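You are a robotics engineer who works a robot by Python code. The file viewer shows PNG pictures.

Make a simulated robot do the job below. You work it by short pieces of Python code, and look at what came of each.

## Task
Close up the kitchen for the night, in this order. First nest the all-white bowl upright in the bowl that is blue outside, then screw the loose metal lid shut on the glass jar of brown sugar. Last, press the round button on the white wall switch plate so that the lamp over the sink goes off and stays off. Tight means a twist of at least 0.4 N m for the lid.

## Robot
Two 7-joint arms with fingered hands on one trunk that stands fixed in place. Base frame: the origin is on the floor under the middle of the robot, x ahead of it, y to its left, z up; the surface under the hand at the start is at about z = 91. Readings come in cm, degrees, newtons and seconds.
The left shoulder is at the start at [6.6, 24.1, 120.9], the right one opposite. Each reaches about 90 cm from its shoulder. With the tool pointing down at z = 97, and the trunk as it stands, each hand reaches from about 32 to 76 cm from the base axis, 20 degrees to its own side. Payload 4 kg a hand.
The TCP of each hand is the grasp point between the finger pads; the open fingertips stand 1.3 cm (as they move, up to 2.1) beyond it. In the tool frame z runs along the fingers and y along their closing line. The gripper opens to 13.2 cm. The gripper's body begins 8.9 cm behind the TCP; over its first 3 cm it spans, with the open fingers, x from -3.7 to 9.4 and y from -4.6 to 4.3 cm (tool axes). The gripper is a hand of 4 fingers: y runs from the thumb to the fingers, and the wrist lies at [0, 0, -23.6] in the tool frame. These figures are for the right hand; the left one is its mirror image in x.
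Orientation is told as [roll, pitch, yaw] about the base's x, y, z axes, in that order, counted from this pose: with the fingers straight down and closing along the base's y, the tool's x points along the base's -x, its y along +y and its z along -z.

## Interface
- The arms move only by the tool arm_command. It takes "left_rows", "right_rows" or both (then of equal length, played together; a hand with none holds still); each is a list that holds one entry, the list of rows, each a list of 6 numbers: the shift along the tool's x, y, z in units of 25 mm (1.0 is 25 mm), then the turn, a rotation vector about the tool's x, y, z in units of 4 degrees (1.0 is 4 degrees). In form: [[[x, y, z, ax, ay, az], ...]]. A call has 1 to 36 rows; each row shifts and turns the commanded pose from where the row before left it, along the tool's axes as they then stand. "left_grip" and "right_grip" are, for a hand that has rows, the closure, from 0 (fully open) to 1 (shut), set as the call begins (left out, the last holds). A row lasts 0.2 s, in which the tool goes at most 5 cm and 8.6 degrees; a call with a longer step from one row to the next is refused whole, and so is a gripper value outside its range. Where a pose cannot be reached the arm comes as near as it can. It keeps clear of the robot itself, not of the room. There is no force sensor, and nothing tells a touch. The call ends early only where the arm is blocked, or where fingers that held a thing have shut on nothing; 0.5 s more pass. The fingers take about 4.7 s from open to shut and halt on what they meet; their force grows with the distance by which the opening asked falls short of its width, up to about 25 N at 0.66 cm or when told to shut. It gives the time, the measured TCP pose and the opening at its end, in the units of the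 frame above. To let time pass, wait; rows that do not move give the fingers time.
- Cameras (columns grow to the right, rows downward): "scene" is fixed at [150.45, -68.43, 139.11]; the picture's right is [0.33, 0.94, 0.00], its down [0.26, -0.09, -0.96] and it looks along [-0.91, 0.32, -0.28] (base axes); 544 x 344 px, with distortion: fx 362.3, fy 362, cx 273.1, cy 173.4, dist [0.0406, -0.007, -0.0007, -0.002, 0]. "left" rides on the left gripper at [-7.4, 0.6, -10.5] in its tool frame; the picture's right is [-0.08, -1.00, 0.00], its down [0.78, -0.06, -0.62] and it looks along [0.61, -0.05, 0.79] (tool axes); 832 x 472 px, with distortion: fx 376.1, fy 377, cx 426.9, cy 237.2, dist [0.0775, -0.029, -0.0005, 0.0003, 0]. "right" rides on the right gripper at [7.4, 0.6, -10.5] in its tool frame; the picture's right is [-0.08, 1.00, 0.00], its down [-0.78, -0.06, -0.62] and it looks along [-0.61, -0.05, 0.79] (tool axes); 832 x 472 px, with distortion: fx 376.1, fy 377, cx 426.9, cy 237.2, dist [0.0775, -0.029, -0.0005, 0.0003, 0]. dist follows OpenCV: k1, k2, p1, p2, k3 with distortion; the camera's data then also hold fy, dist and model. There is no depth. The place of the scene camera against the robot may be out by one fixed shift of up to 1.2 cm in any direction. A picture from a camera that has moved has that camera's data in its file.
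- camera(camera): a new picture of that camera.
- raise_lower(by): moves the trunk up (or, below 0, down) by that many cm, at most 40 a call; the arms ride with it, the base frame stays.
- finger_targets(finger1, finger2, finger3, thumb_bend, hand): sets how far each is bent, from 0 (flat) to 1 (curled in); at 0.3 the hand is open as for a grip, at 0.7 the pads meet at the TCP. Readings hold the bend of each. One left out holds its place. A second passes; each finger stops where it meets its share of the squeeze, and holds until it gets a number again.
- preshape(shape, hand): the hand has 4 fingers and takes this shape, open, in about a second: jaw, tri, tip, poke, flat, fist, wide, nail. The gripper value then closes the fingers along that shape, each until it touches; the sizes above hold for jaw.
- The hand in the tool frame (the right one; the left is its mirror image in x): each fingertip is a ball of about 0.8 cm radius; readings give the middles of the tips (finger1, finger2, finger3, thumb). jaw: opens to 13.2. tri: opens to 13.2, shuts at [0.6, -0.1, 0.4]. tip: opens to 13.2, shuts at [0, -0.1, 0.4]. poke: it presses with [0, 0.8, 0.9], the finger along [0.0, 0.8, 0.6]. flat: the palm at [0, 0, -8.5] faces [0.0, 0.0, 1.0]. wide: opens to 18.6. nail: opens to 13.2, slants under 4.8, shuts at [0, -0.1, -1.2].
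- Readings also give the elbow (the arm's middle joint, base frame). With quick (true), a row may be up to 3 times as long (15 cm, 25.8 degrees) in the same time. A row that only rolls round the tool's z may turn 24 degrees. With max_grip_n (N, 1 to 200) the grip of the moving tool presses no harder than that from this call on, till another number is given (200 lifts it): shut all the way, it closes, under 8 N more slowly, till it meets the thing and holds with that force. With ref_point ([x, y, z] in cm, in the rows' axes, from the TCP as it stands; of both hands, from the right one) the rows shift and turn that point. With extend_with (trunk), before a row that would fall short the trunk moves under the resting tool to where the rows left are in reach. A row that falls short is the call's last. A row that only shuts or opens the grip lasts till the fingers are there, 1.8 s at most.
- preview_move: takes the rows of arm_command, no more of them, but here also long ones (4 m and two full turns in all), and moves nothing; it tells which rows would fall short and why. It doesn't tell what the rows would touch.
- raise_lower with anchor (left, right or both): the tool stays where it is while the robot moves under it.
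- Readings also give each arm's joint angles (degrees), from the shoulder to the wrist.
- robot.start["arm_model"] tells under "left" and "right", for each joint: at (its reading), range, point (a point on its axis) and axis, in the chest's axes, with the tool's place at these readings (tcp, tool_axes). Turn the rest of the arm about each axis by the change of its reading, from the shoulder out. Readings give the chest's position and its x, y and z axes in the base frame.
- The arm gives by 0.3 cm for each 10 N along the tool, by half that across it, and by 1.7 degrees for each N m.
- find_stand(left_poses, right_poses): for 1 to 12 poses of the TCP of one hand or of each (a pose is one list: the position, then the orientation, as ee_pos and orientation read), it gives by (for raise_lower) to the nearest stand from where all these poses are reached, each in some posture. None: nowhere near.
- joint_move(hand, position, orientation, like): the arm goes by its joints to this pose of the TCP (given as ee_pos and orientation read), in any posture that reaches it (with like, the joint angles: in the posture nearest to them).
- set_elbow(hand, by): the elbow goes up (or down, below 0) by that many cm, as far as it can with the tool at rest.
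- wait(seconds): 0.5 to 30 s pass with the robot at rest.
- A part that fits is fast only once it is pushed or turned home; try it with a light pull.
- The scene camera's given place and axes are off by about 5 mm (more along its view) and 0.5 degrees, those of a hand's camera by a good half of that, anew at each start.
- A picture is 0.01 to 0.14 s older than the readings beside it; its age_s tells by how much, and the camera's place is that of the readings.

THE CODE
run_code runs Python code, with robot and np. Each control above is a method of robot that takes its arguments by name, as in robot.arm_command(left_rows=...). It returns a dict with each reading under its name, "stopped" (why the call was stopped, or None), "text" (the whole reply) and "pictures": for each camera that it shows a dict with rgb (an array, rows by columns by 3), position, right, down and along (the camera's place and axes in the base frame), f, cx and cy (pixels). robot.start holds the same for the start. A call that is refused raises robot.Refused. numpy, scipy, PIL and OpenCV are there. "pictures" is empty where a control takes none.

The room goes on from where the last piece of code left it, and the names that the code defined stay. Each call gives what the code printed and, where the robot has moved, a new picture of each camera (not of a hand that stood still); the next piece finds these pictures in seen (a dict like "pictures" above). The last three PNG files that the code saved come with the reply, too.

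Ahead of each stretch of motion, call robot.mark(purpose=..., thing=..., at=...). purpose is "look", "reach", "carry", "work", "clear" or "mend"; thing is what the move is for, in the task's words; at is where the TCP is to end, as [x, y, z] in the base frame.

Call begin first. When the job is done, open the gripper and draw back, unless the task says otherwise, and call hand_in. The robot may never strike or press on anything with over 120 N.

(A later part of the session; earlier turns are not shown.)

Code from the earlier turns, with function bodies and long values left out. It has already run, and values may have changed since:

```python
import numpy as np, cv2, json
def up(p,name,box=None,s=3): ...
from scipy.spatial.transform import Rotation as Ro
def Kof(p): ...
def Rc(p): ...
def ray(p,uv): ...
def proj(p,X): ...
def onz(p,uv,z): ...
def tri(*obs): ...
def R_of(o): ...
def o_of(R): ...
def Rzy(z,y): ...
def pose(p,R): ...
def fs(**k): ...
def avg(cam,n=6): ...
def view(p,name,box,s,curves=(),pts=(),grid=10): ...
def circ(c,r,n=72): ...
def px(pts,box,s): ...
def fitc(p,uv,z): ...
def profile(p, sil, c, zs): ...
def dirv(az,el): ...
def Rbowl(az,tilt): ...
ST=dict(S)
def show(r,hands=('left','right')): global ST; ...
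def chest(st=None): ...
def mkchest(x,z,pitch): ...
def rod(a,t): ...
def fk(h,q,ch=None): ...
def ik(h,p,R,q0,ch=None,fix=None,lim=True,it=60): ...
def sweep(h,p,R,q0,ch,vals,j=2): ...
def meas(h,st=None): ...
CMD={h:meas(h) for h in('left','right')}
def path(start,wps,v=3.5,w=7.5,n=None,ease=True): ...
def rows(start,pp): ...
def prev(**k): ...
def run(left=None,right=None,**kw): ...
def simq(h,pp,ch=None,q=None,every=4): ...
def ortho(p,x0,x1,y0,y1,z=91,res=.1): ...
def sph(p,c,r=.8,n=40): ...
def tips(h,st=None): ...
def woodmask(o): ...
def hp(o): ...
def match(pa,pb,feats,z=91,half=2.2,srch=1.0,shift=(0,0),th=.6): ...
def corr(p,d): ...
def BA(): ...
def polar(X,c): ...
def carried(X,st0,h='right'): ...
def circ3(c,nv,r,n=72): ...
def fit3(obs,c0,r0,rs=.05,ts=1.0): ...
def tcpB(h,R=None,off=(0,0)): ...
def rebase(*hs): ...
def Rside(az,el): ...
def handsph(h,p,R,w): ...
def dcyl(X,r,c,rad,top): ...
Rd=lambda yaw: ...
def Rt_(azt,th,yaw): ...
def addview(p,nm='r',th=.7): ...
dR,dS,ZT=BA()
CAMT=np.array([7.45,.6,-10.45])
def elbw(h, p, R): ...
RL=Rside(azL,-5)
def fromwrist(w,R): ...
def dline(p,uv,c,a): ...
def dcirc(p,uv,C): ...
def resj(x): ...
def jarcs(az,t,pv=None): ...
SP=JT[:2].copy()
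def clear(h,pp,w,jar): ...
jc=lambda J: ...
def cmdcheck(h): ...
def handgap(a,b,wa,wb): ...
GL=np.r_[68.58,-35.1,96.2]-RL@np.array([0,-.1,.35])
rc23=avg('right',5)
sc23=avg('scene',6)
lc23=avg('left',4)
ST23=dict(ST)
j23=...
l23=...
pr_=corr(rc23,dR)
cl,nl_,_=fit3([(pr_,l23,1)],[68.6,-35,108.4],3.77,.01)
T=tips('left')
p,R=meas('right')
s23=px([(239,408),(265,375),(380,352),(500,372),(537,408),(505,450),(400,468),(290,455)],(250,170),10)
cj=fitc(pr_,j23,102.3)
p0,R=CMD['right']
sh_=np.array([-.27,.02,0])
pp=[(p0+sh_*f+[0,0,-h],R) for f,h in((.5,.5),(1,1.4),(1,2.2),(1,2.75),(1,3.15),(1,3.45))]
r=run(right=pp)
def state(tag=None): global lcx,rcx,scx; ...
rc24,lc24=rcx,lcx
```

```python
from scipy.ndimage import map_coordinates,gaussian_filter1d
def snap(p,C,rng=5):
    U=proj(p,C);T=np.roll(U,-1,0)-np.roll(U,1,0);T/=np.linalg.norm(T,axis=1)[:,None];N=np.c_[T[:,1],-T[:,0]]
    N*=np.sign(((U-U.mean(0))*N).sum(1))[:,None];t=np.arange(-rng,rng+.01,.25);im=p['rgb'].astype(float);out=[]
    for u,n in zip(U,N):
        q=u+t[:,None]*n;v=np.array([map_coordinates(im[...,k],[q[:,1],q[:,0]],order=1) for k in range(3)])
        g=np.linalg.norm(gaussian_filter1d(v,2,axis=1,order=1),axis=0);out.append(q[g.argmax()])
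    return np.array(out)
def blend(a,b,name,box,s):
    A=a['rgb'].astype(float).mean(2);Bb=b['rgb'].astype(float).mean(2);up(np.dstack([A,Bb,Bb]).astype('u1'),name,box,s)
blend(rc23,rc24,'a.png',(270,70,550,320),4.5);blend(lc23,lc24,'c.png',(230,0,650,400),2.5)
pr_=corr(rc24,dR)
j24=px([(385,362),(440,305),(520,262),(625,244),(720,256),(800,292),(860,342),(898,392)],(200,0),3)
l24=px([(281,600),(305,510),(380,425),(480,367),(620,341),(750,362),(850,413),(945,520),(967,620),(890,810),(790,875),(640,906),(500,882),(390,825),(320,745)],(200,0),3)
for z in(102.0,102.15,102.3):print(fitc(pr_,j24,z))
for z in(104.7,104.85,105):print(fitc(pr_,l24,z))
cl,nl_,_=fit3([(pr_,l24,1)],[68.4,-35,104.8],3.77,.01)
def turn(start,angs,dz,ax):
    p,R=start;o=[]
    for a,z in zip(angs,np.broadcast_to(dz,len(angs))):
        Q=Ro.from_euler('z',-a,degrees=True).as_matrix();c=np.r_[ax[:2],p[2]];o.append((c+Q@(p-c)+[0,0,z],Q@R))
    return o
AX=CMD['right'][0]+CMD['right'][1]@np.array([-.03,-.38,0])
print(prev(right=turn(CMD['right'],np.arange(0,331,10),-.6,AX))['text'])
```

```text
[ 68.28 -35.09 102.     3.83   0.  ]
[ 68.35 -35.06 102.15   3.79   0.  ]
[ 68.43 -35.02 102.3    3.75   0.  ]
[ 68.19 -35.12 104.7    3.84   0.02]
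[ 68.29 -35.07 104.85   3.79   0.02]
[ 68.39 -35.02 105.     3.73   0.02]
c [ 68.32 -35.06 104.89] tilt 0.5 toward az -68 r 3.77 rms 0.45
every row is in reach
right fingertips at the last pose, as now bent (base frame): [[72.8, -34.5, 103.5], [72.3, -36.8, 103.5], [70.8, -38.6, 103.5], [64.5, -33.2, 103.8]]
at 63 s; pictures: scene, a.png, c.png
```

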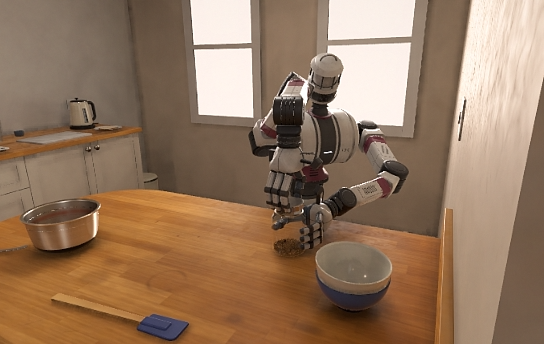

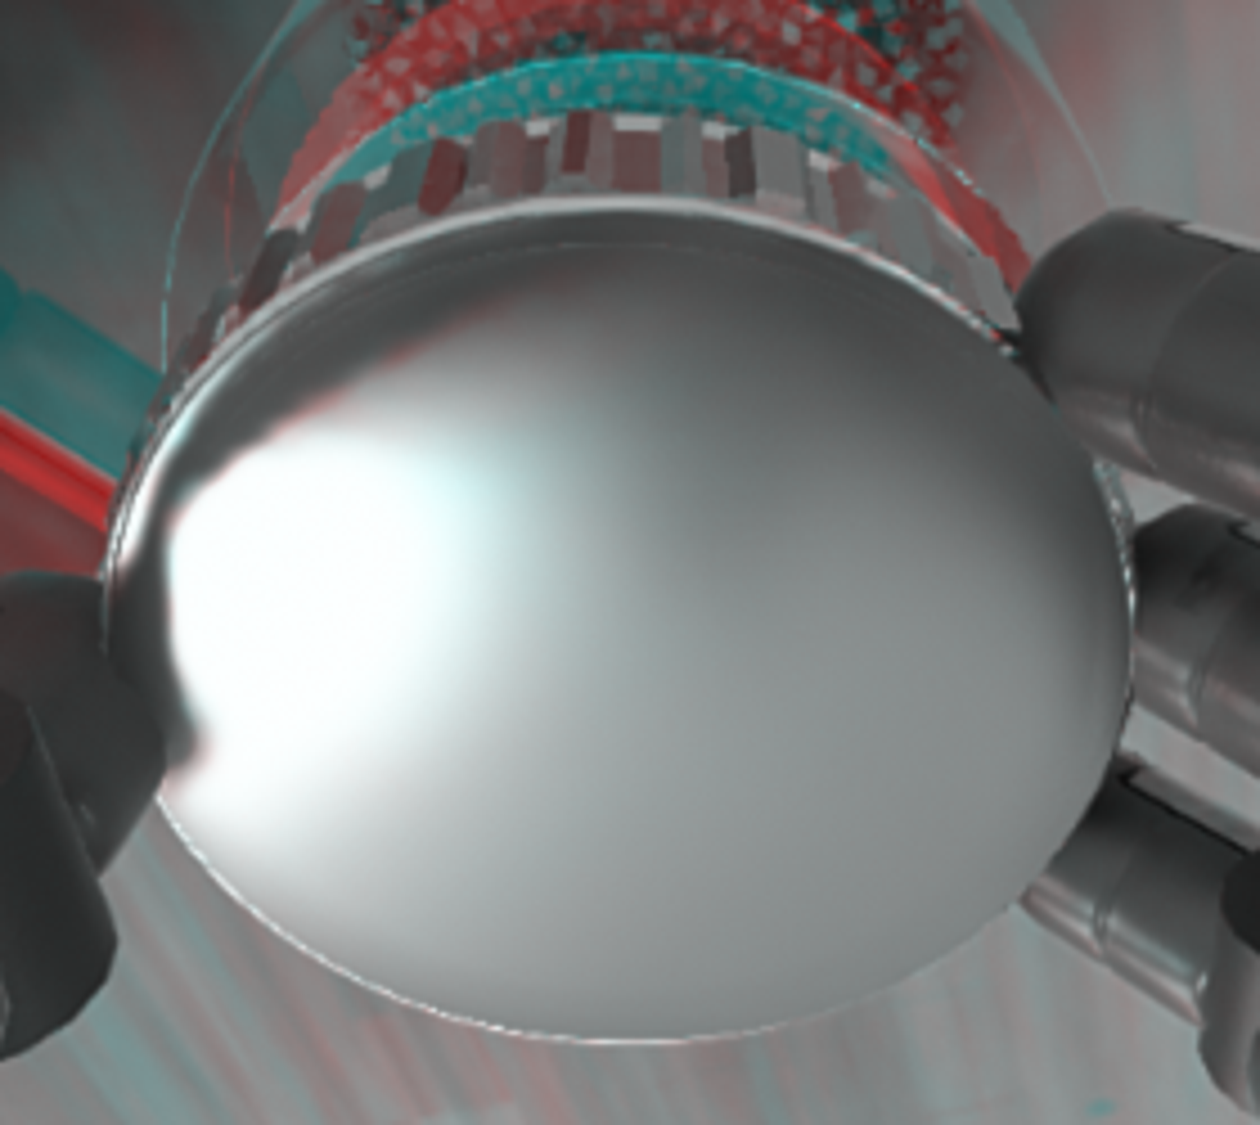

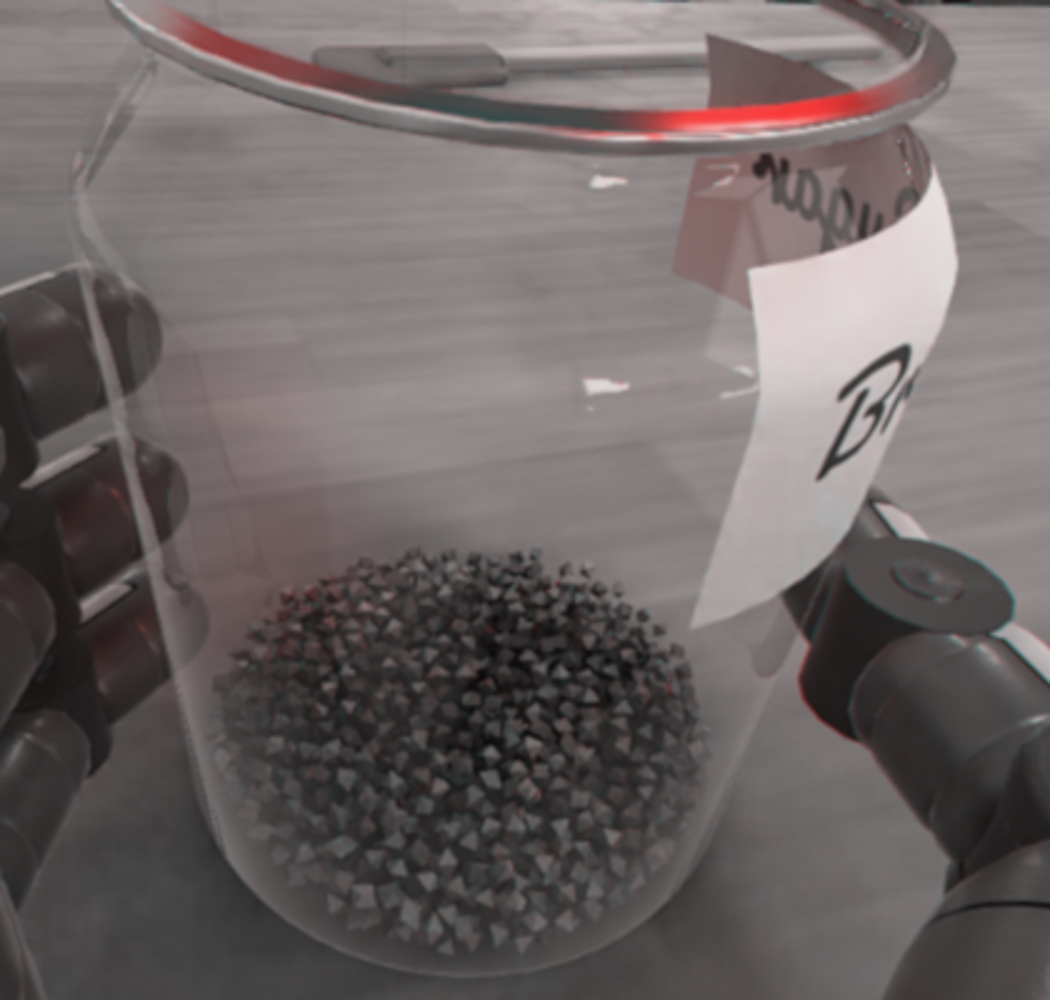

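```python
p0,R=CMD['right']
r=run(right=[(p0+[0,0,-h],R) for h in(.25,.45,.6,.7)])
state();rc25,lc25=rcx,lcx
blend(rc24,rc25,'b.png',(270,50,550,320),4);blend(lc24,lc25,'c.png',(230,0,650,400),2.5)
```

```text
t 64.0 stopped None
  right [68.63, -35.41, 104.16] [0.7, 0.1, -145.4] w 6.37 q [150.4, -8.0, -38.0, 63.1, -147.6, 79.6, -153.9] elb [39.82, -21.11, 130.64]
  chest [11.13, 0.02, 110.19] 18.23 [-11.2, 23.9]
   right meas-cmd [ 0.02 -0.1   0.11] [-0.52 -0.48 -0.4 ] tips [[2.33, 3.34, 0.37], [0.01, 4.03, 0.49], [-2.33, 3.26, 0.58], [-0.04, -4.73, 0.32]] [0.55, 0.51, 0.55, 0.49]
["right joints allow a turn about the tool's z of: [200.0, -20.0]"]
cam tcp R [ 68.48 -35.41 104.24] L [68.25, -34.67, 95.94] [[-2.32, 4.89, 0.49], [0.02, 4.92, 0.43], [2.31, 4.86, 0.63], [-0.06, -5.01, 0.25]]
at 64 s; pictures: scene, right, a.png, b.png, c.png
```

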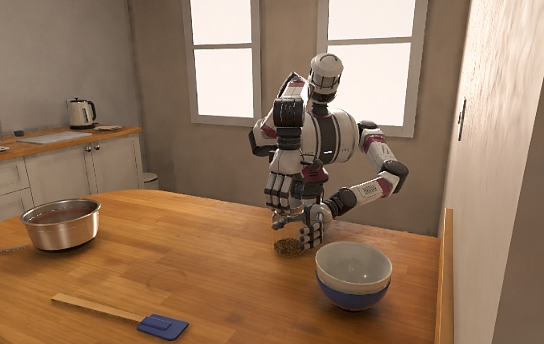

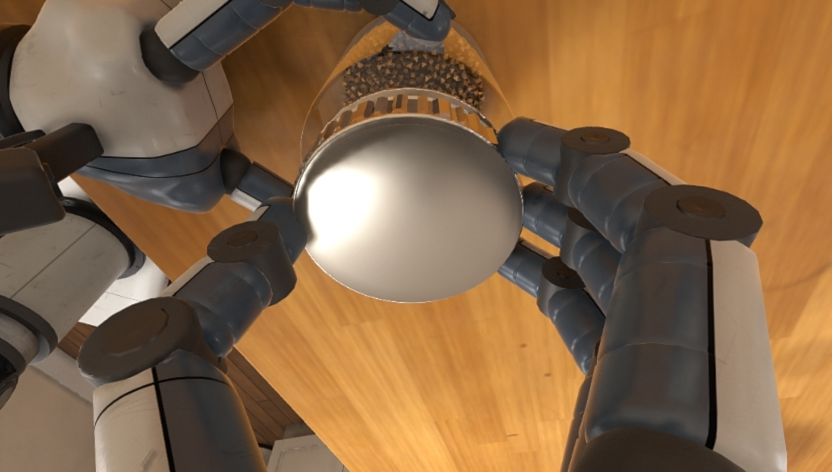

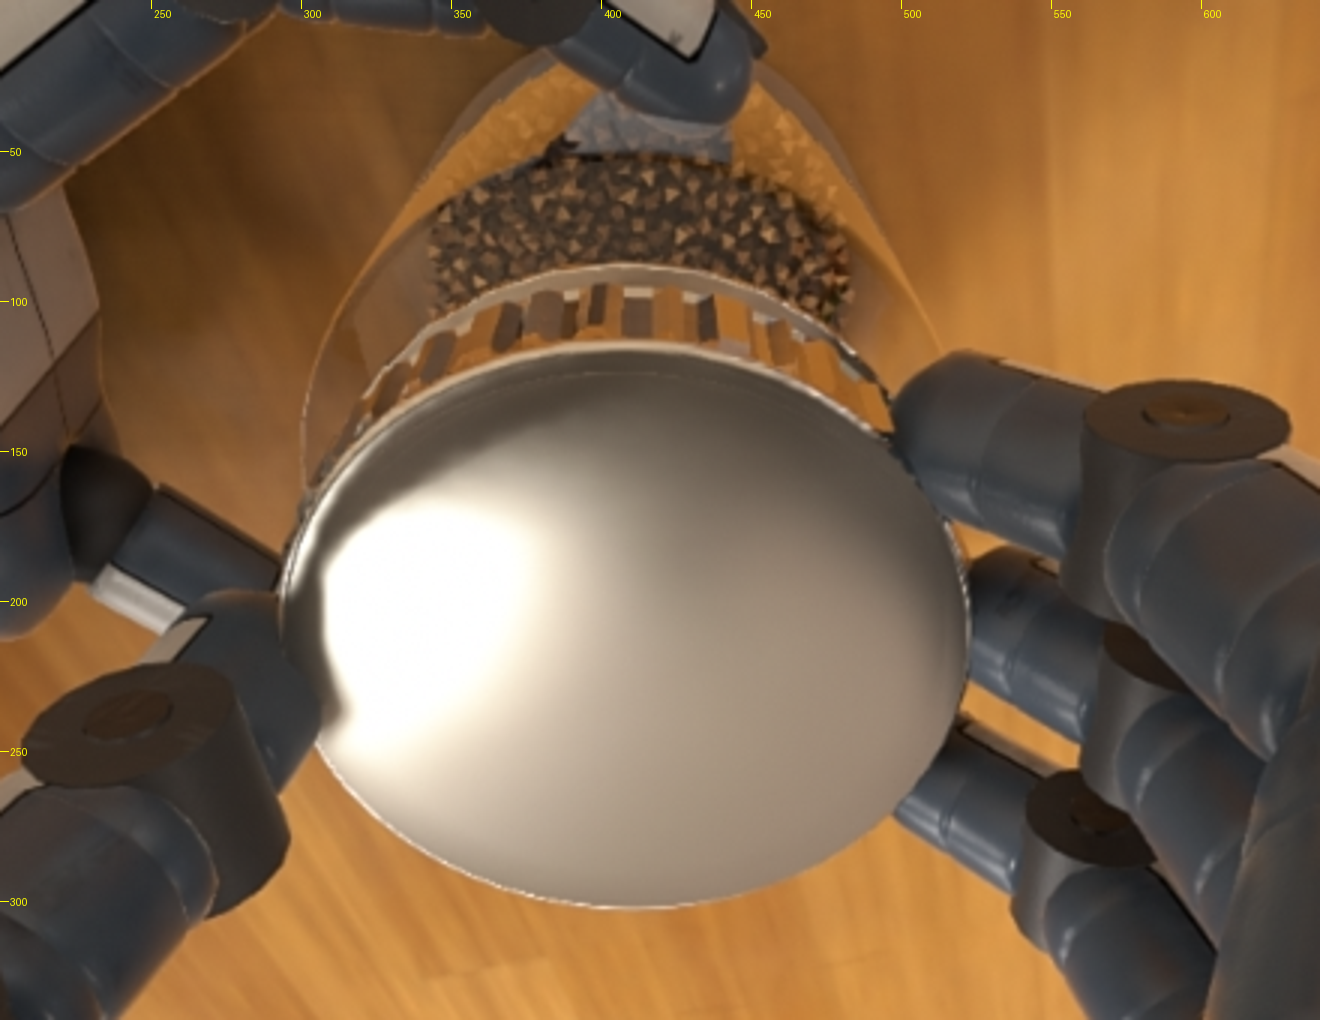

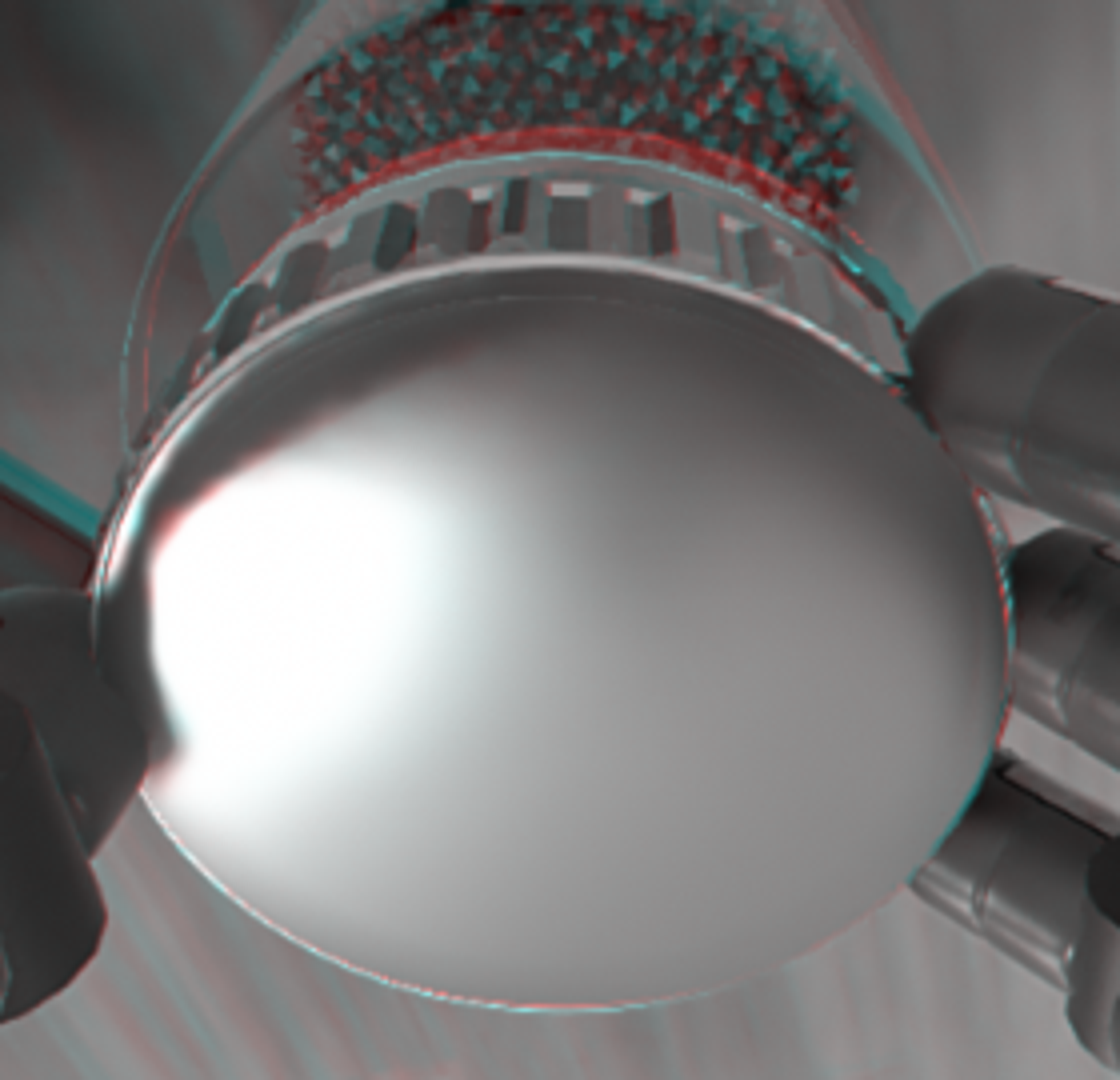

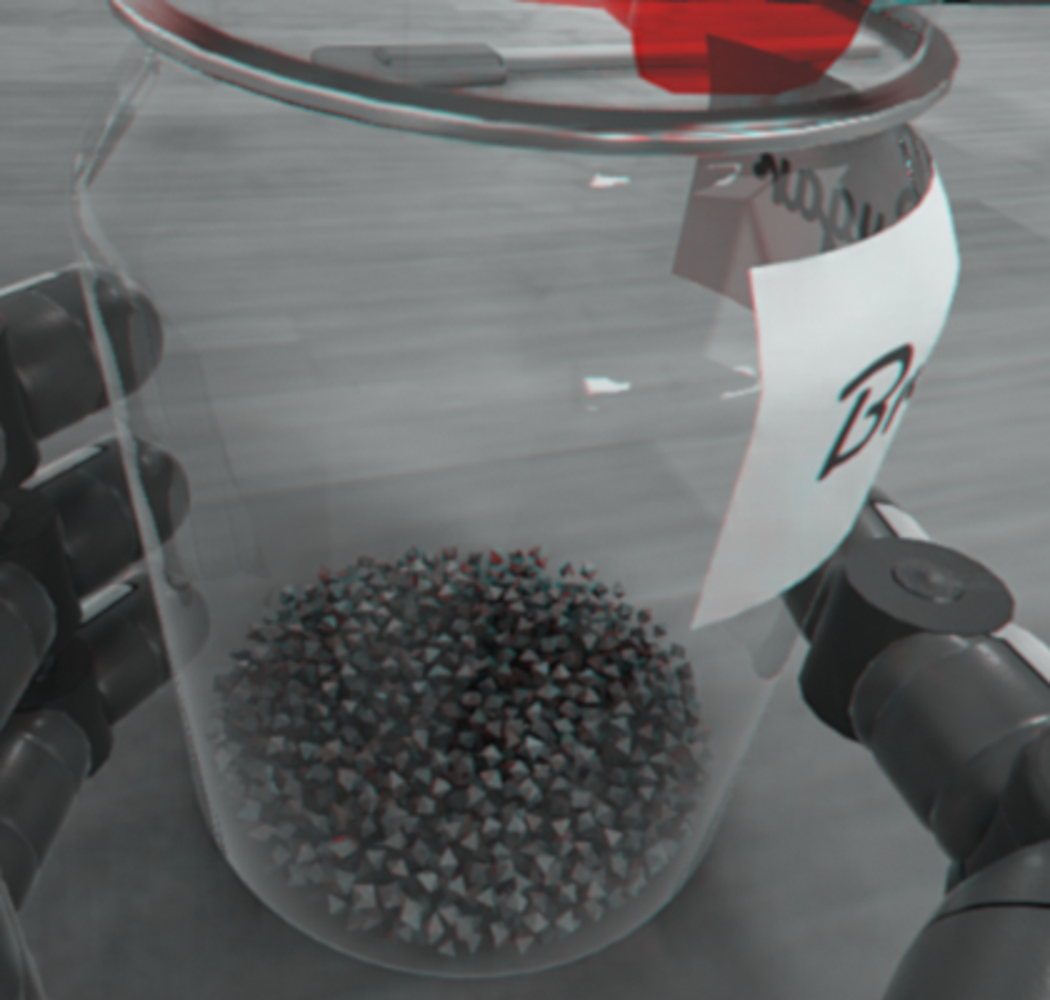

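```python
robot.mark(purpose='work',thing='metal lid',at=[68.3,-35.1,103.8])
T0=CMD['right'];AX=T0[0]+T0[1]@np.array([-.03,-.36,0]);print(AX)
angs=np.r_[4,12,np.arange(24,169,12),176,180]
pp=turn(T0,angs,-angs/360*.32,AX)
t=prev(right=pp)['text'];print(t)
if t.startswith('every'):
    try: r=run(right=pp)
    except robot.Refused as e:
        print('refused',e);angs=np.r_[4,np.arange(12,173,8),177,180];pp=turn(T0,angs,-angs/360*.32,AX);r=run(right=pp)
    state();rc26,lc26=rcx,lcx
    blend(rc25,rc26,'b.png',(270,50,550,320),4)
```

```text
[ 68.38 -35.03 104.05]
every row is in reach
right fingertips at the last pose, as now bent (base frame): [[64.4, -33.3, 103.4], [65.9, -31.5, 103.3], [68.2, -30.7, 103.3], [70.9, -38.6, 103.5]]
t 68.0 stopped None
  right [68.17, -34.61, 104.07] [0.1, -0.3, 34.9] w 6.38 q [141.3, -16.8, -60.4, 64.7, -126.1, 88.6, 16.0] elb [42.07, -16.71, 126.78]
  chest [11.04, 0.02, 110.17] 18.11 [-11.2, 23.9]
   right meas-cmd [0.03 0.14 0.18] [ 0.25 -0.19 -0.1 ] tips [[2.33, 3.34, 0.37], [0.03, 3.87, 0.44], [-2.33, 3.26, 0.58], [-0.04, -4.73, 0.32]] [0.55, 0.51, 0.55, 0.49]
["right joints allow a turn about the tool's z of: [10.0, -200.0]"]
cam tcp R [ 68.08 -34.73 104.15] L [68.22, -34.66, 95.98] [[-2.32, 4.89, 0.49], [0.02, 4.92, 0.43], [2.31, 4.86, 0.63], [-0.06, -5.01, 0.25]]
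at 68 s; pictures: scene, right, a.png, c.png, b.png
```

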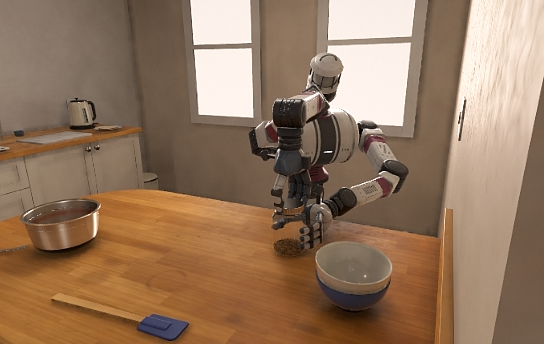

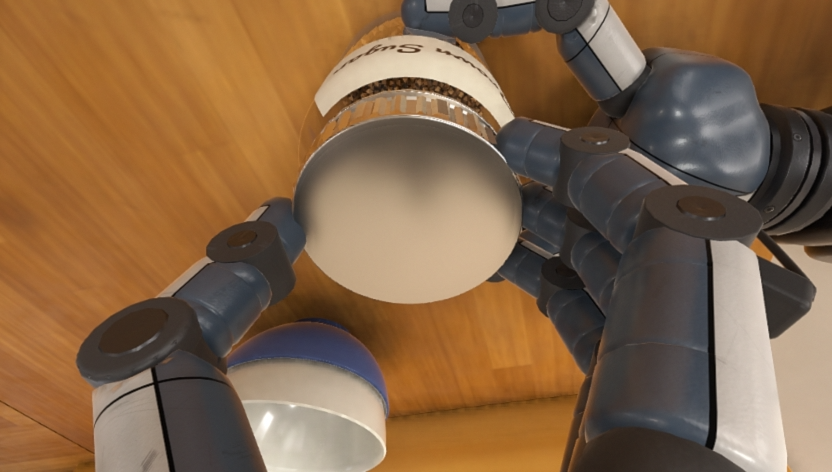

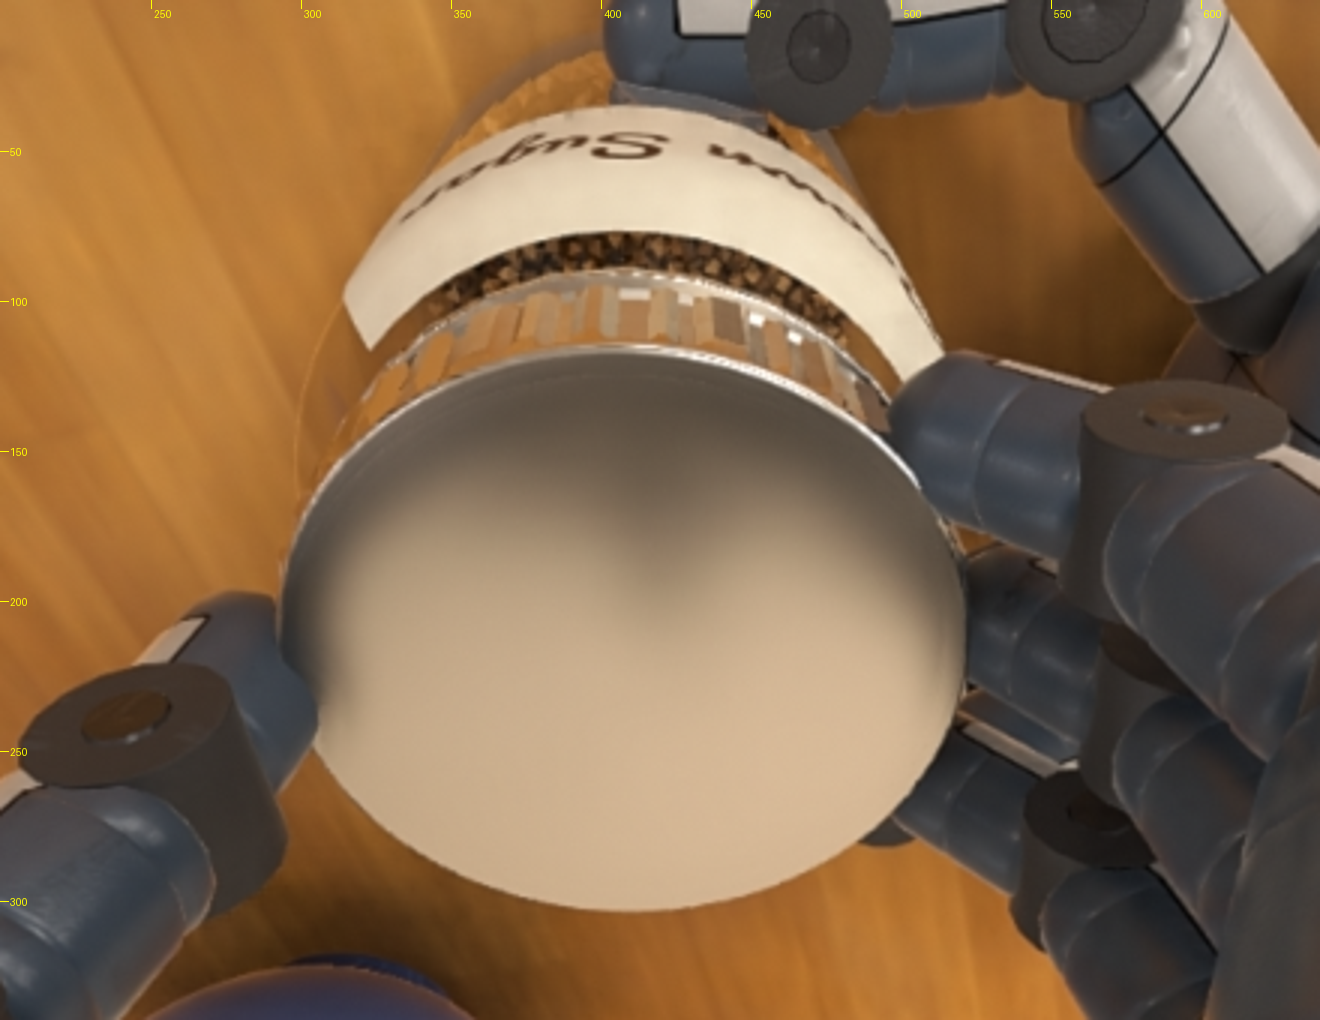

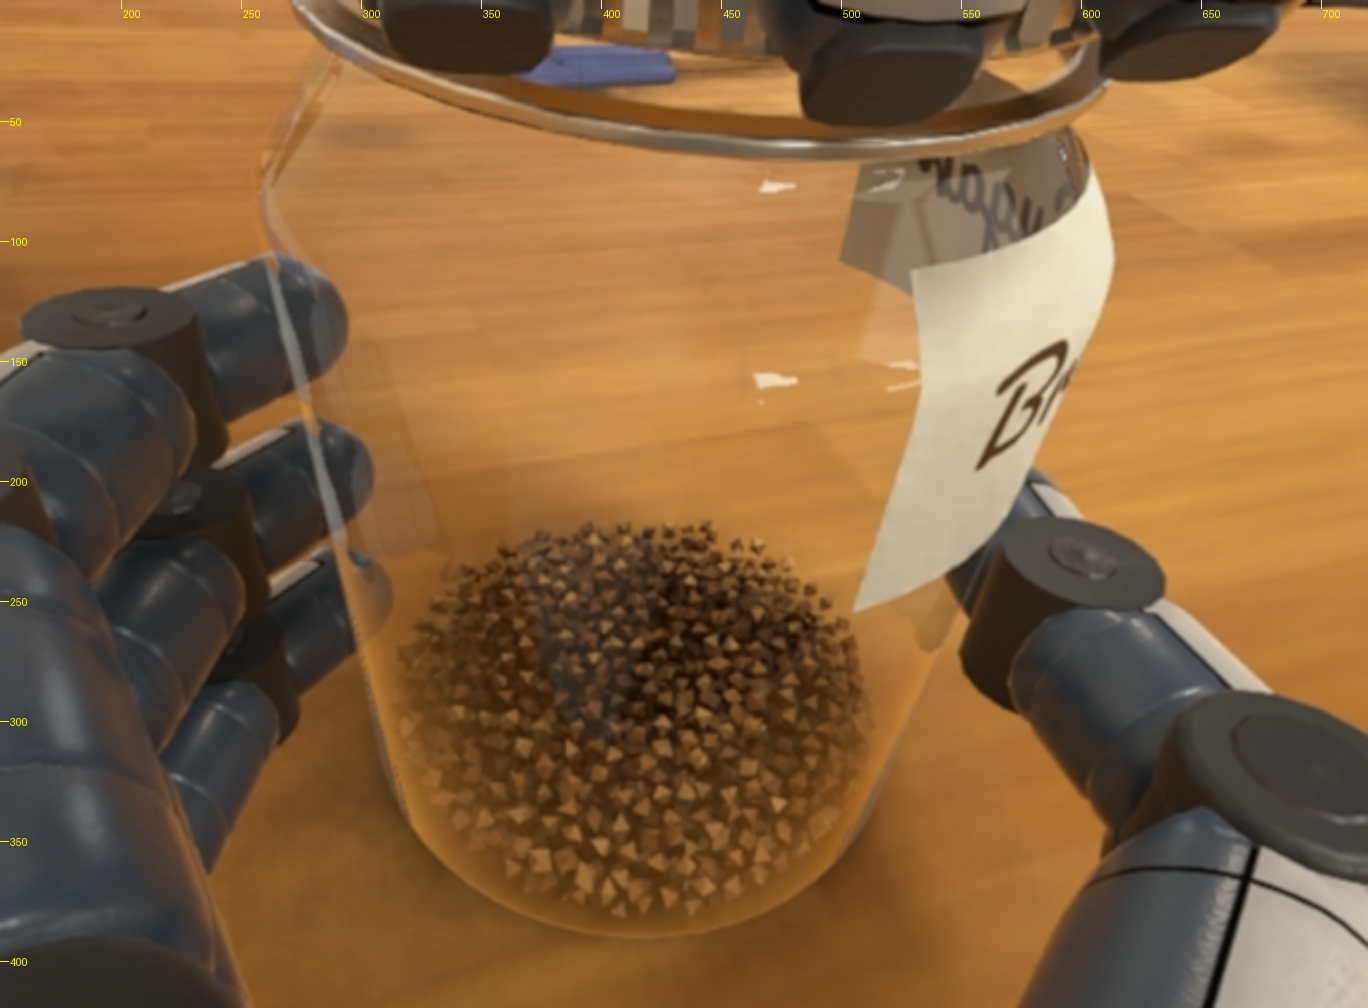

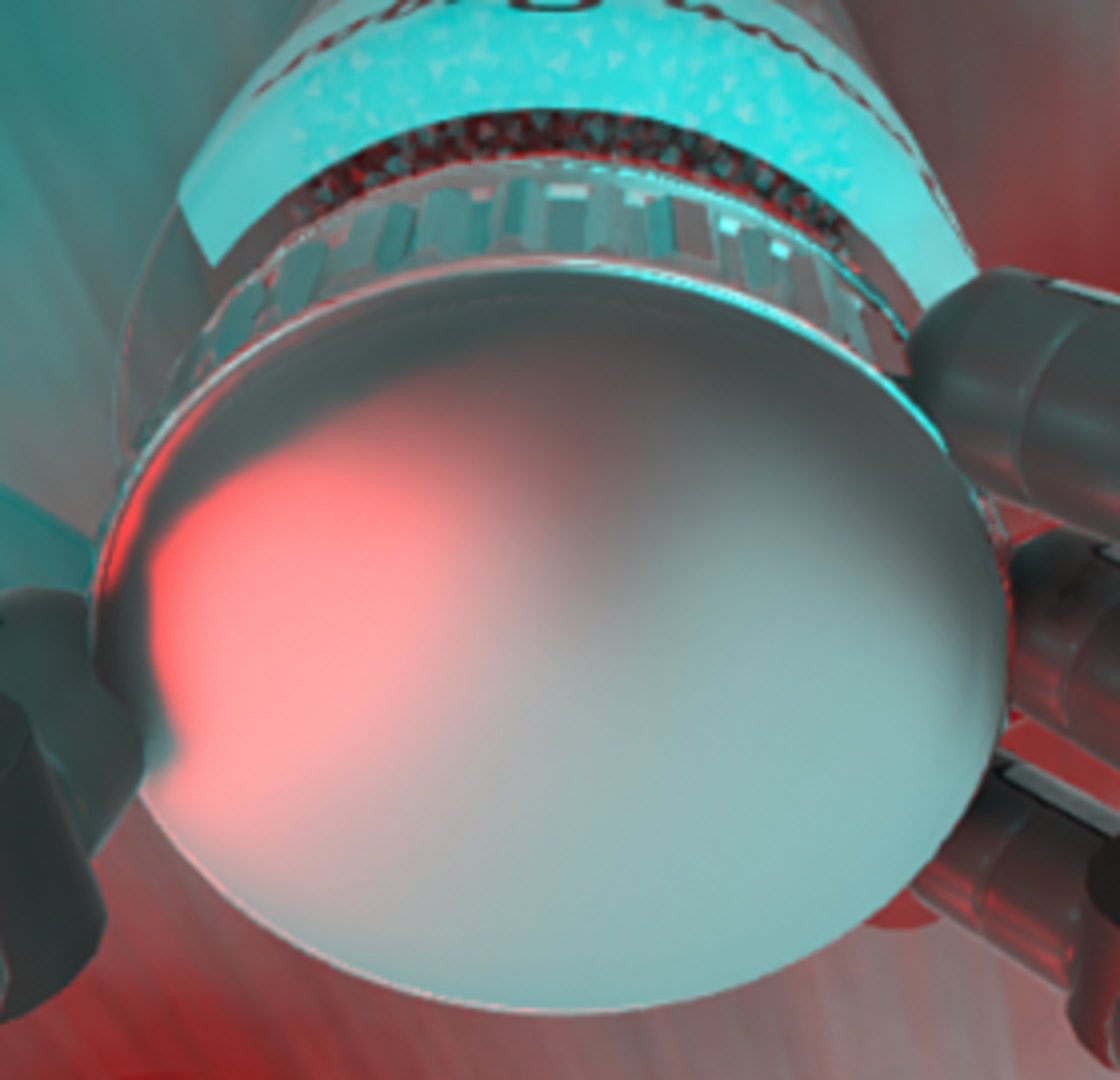

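```python
angs=np.r_[184,192,np.arange(203,259,11),266,270]
pp=turn(T0,angs,-angs/360*.32,AX)
t=prev(right=pp+turn(T0,np.arange(280,341,10),-.3,AX))['text'];print(t)
t=prev(right=pp)['text']
if t.startswith('every'):
    r=run(right=pp)
    state();rc27,lc27=rcx,lcx
    blend(rc26,rc27,'b.png',(270,50,550,320),4);print(ST['left_orientation'])
```

```text
every row is in reach
right fingertips at the last pose, as now bent (base frame): [[72.8, -35.2, 103.3], [71.9, -37.4, 103.2], [70.1, -39.0, 103.2], [64.9, -32.5, 103.4]]
t 70.5 stopped None
  right [68.7, -34.76, 103.97] [0.5, -0.1, -53.9] w 6.37 q [139.1, -17.3, -65.0, 63.5, -122.0, 90.7, 104.0] elb [42.44, -16.27, 125.28]
  chest [10.98, 0.05, 110.09] 18.38 [-11.2, 23.9]
   right meas-cmd [0.05 0.04 0.16] [ 0.21 -0.46  1.1 ] tips [[2.34, 3.17, 0.47], [0.03, 3.87, 0.44], [-2.31, 3.43, 0.53], [-0.04, -4.73, 0.32]] [0.55, 0.51, 0.55, 0.49]
["right joints allow a turn about the tool's z of: [10.0, -290.0]"]
cam tcp R [ 68.53 -34.87 104.03] L [68.2, -34.72, 95.96] [[-2.27, 4.99, 0.5], [0.02, 4.92, 0.43], [2.31, 4.86, 0.63], [-0.06, -5.01, 0.25]]
[-5.6, -84.8, -60.6]
at 70 s; pictures: scene, right, left, a.png, c.png, b.png
```

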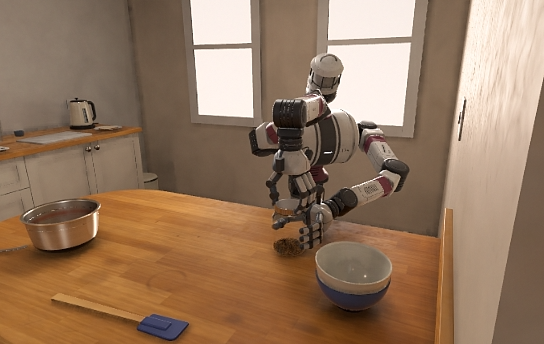

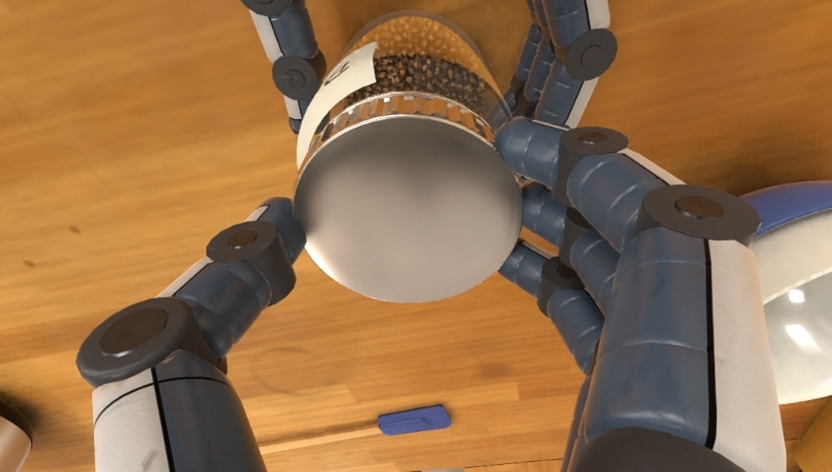

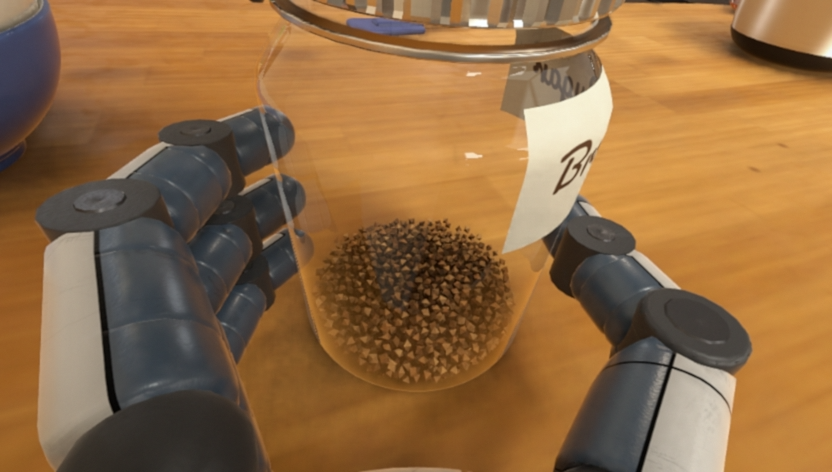

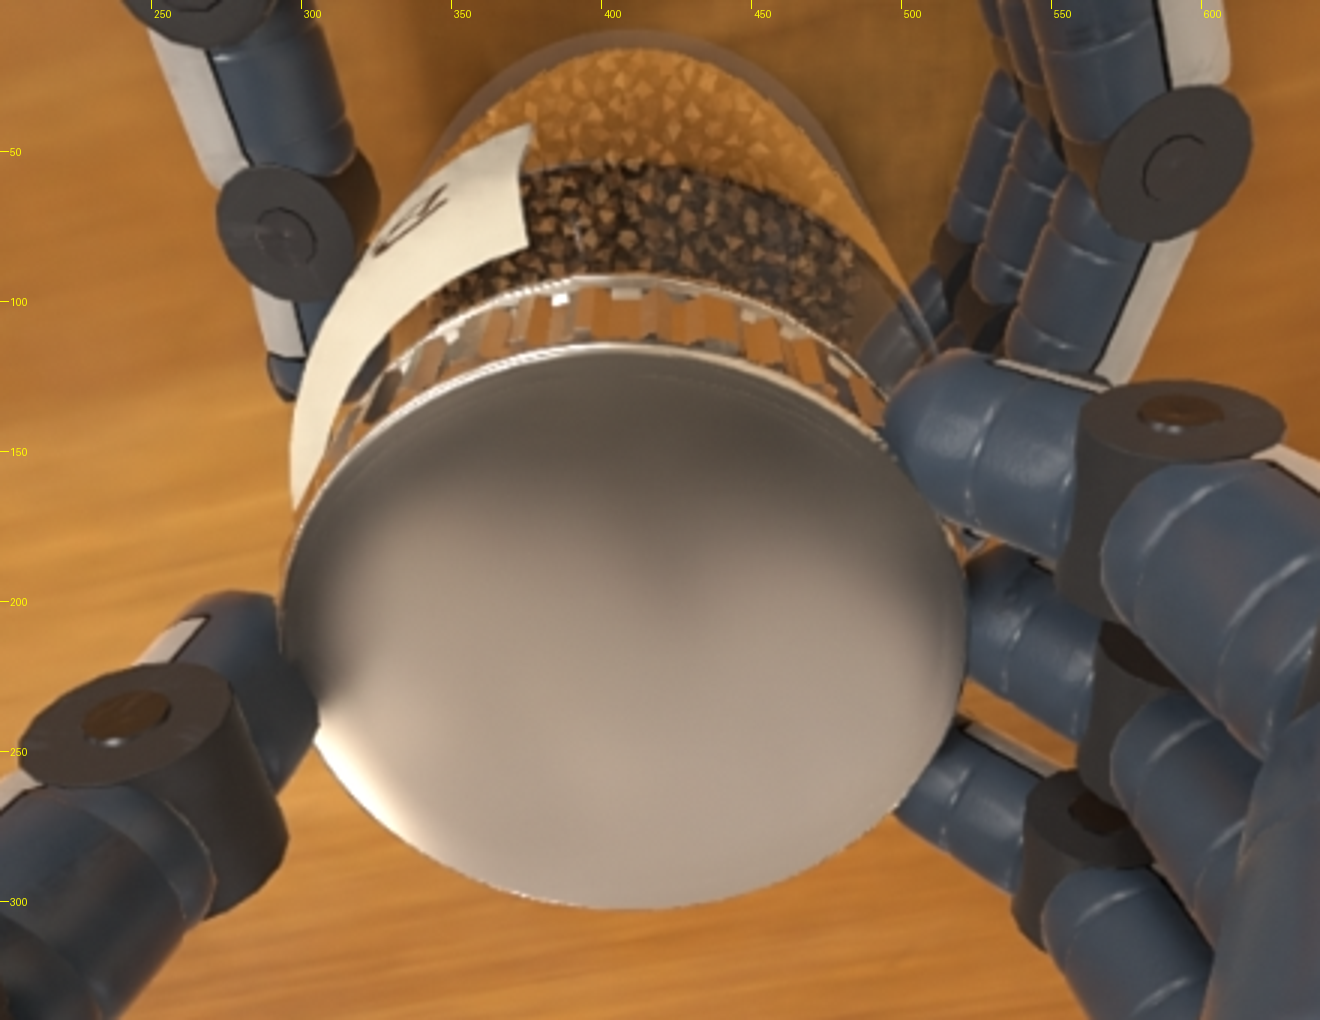

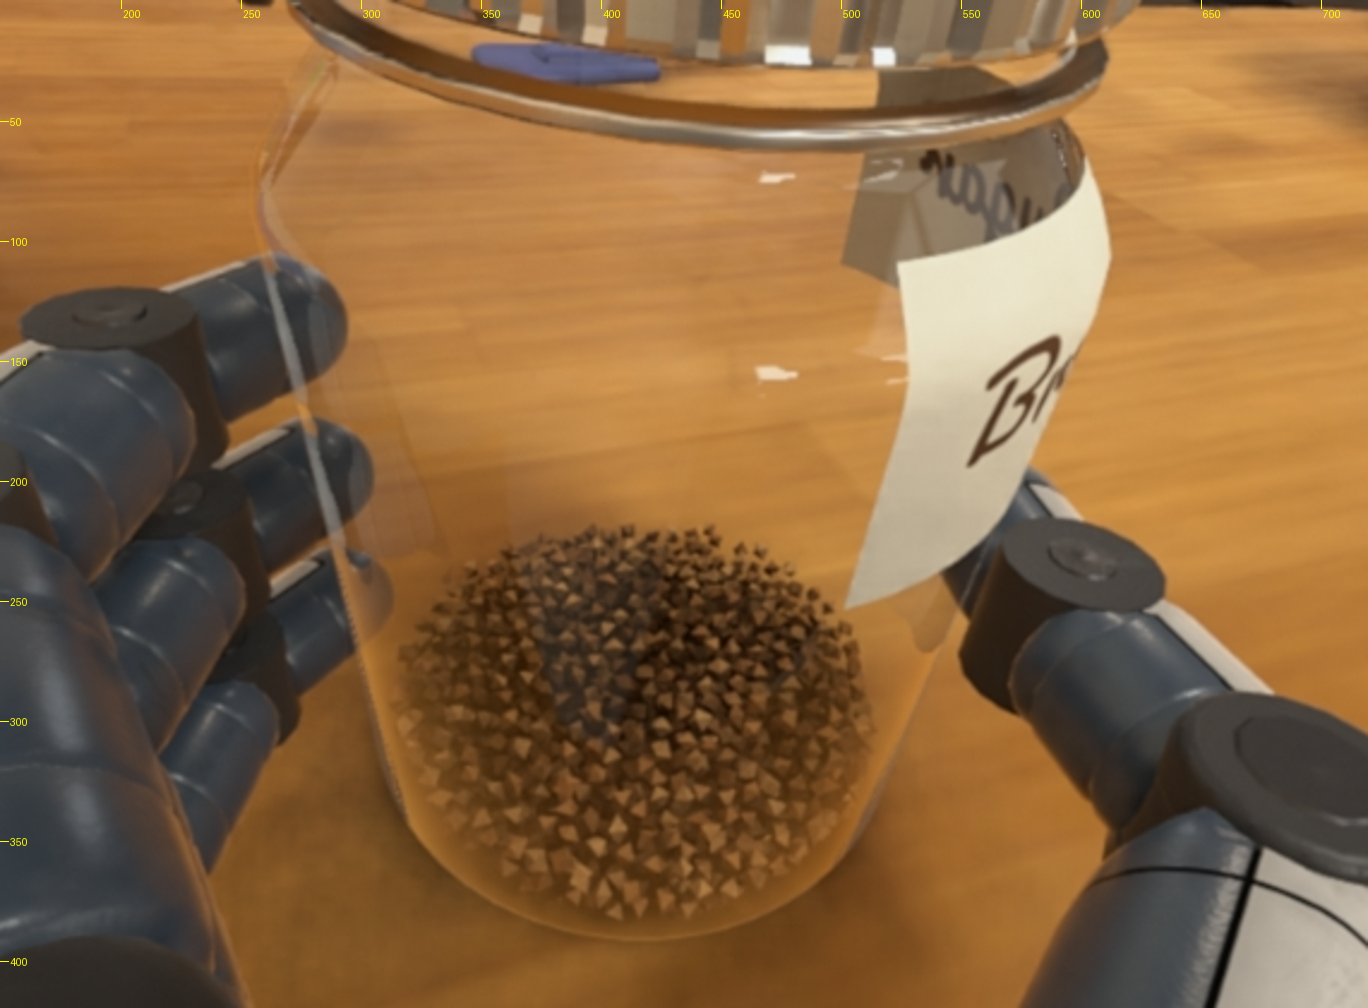

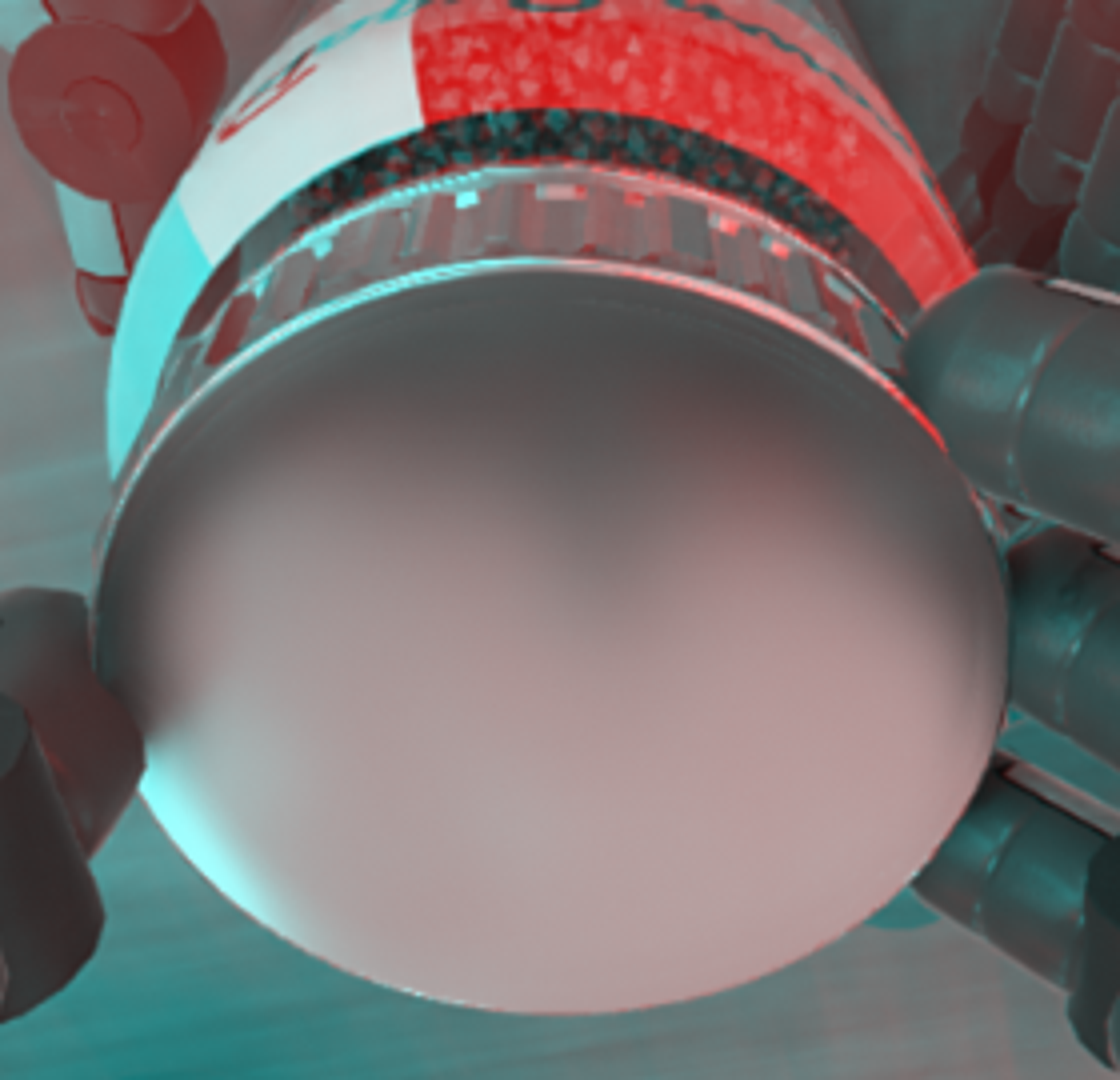

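```python
angs=np.array([271,272.])
r=run(right=turn(T0,angs,-angs/360*.32,AX))
state();rc28,lc28=rcx,lcx
print('left twist',np.degrees(Ro.from_matrix(meas('left')[1]@meas('left',ST23)[1].T).as_rotvec()))
blend(rc27,rc28,'b.png',(270,20,550,320),3.5);blend(lc27,lc28,'c.png',(230,0,650,300),3.2);view(lc28,'a.png',(250,0,640,110),4,grid=50)
```

```text
t 71.1 stopped None
  right [68.9, -34.87, 103.89] [0.4, 0.1, -55.6] w 6.37 q [138.9, -17.2, -65.2, 63.1, -121.9, 91.1, 105.8] elb [42.73, -16.26, 125.24]
  chest [10.98, 0.06, 110.09] 18.37 [-11.2, 23.9]
   right meas-cmd [ 0.24 -0.06  0.08] [ 0.31 -0.28  1.4 ] tips [[2.34, 3.17, 0.47], [0.03, 3.87, 0.44], [-2.31, 3.43, 0.53], [-0.04, -4.73, 0.32]] [0.55, 0.51, 0.55, 0.49]
["right joints allow a turn about the tool's z of: [0.0, -300.0]"]
cam tcp R [ 68.61 -34.85 104.01] L [68.2, -34.69, 95.97] [[-2.27, 4.99, 0.5], [0.02, 4.92, 0.43], [2.31, 4.86, 0.63], [-0.06, -5.01, 0.25]]
left twist [-0.09  0.38 -1.28]
at 71 s; pictures: scene, b.png, c.png, a.png
```

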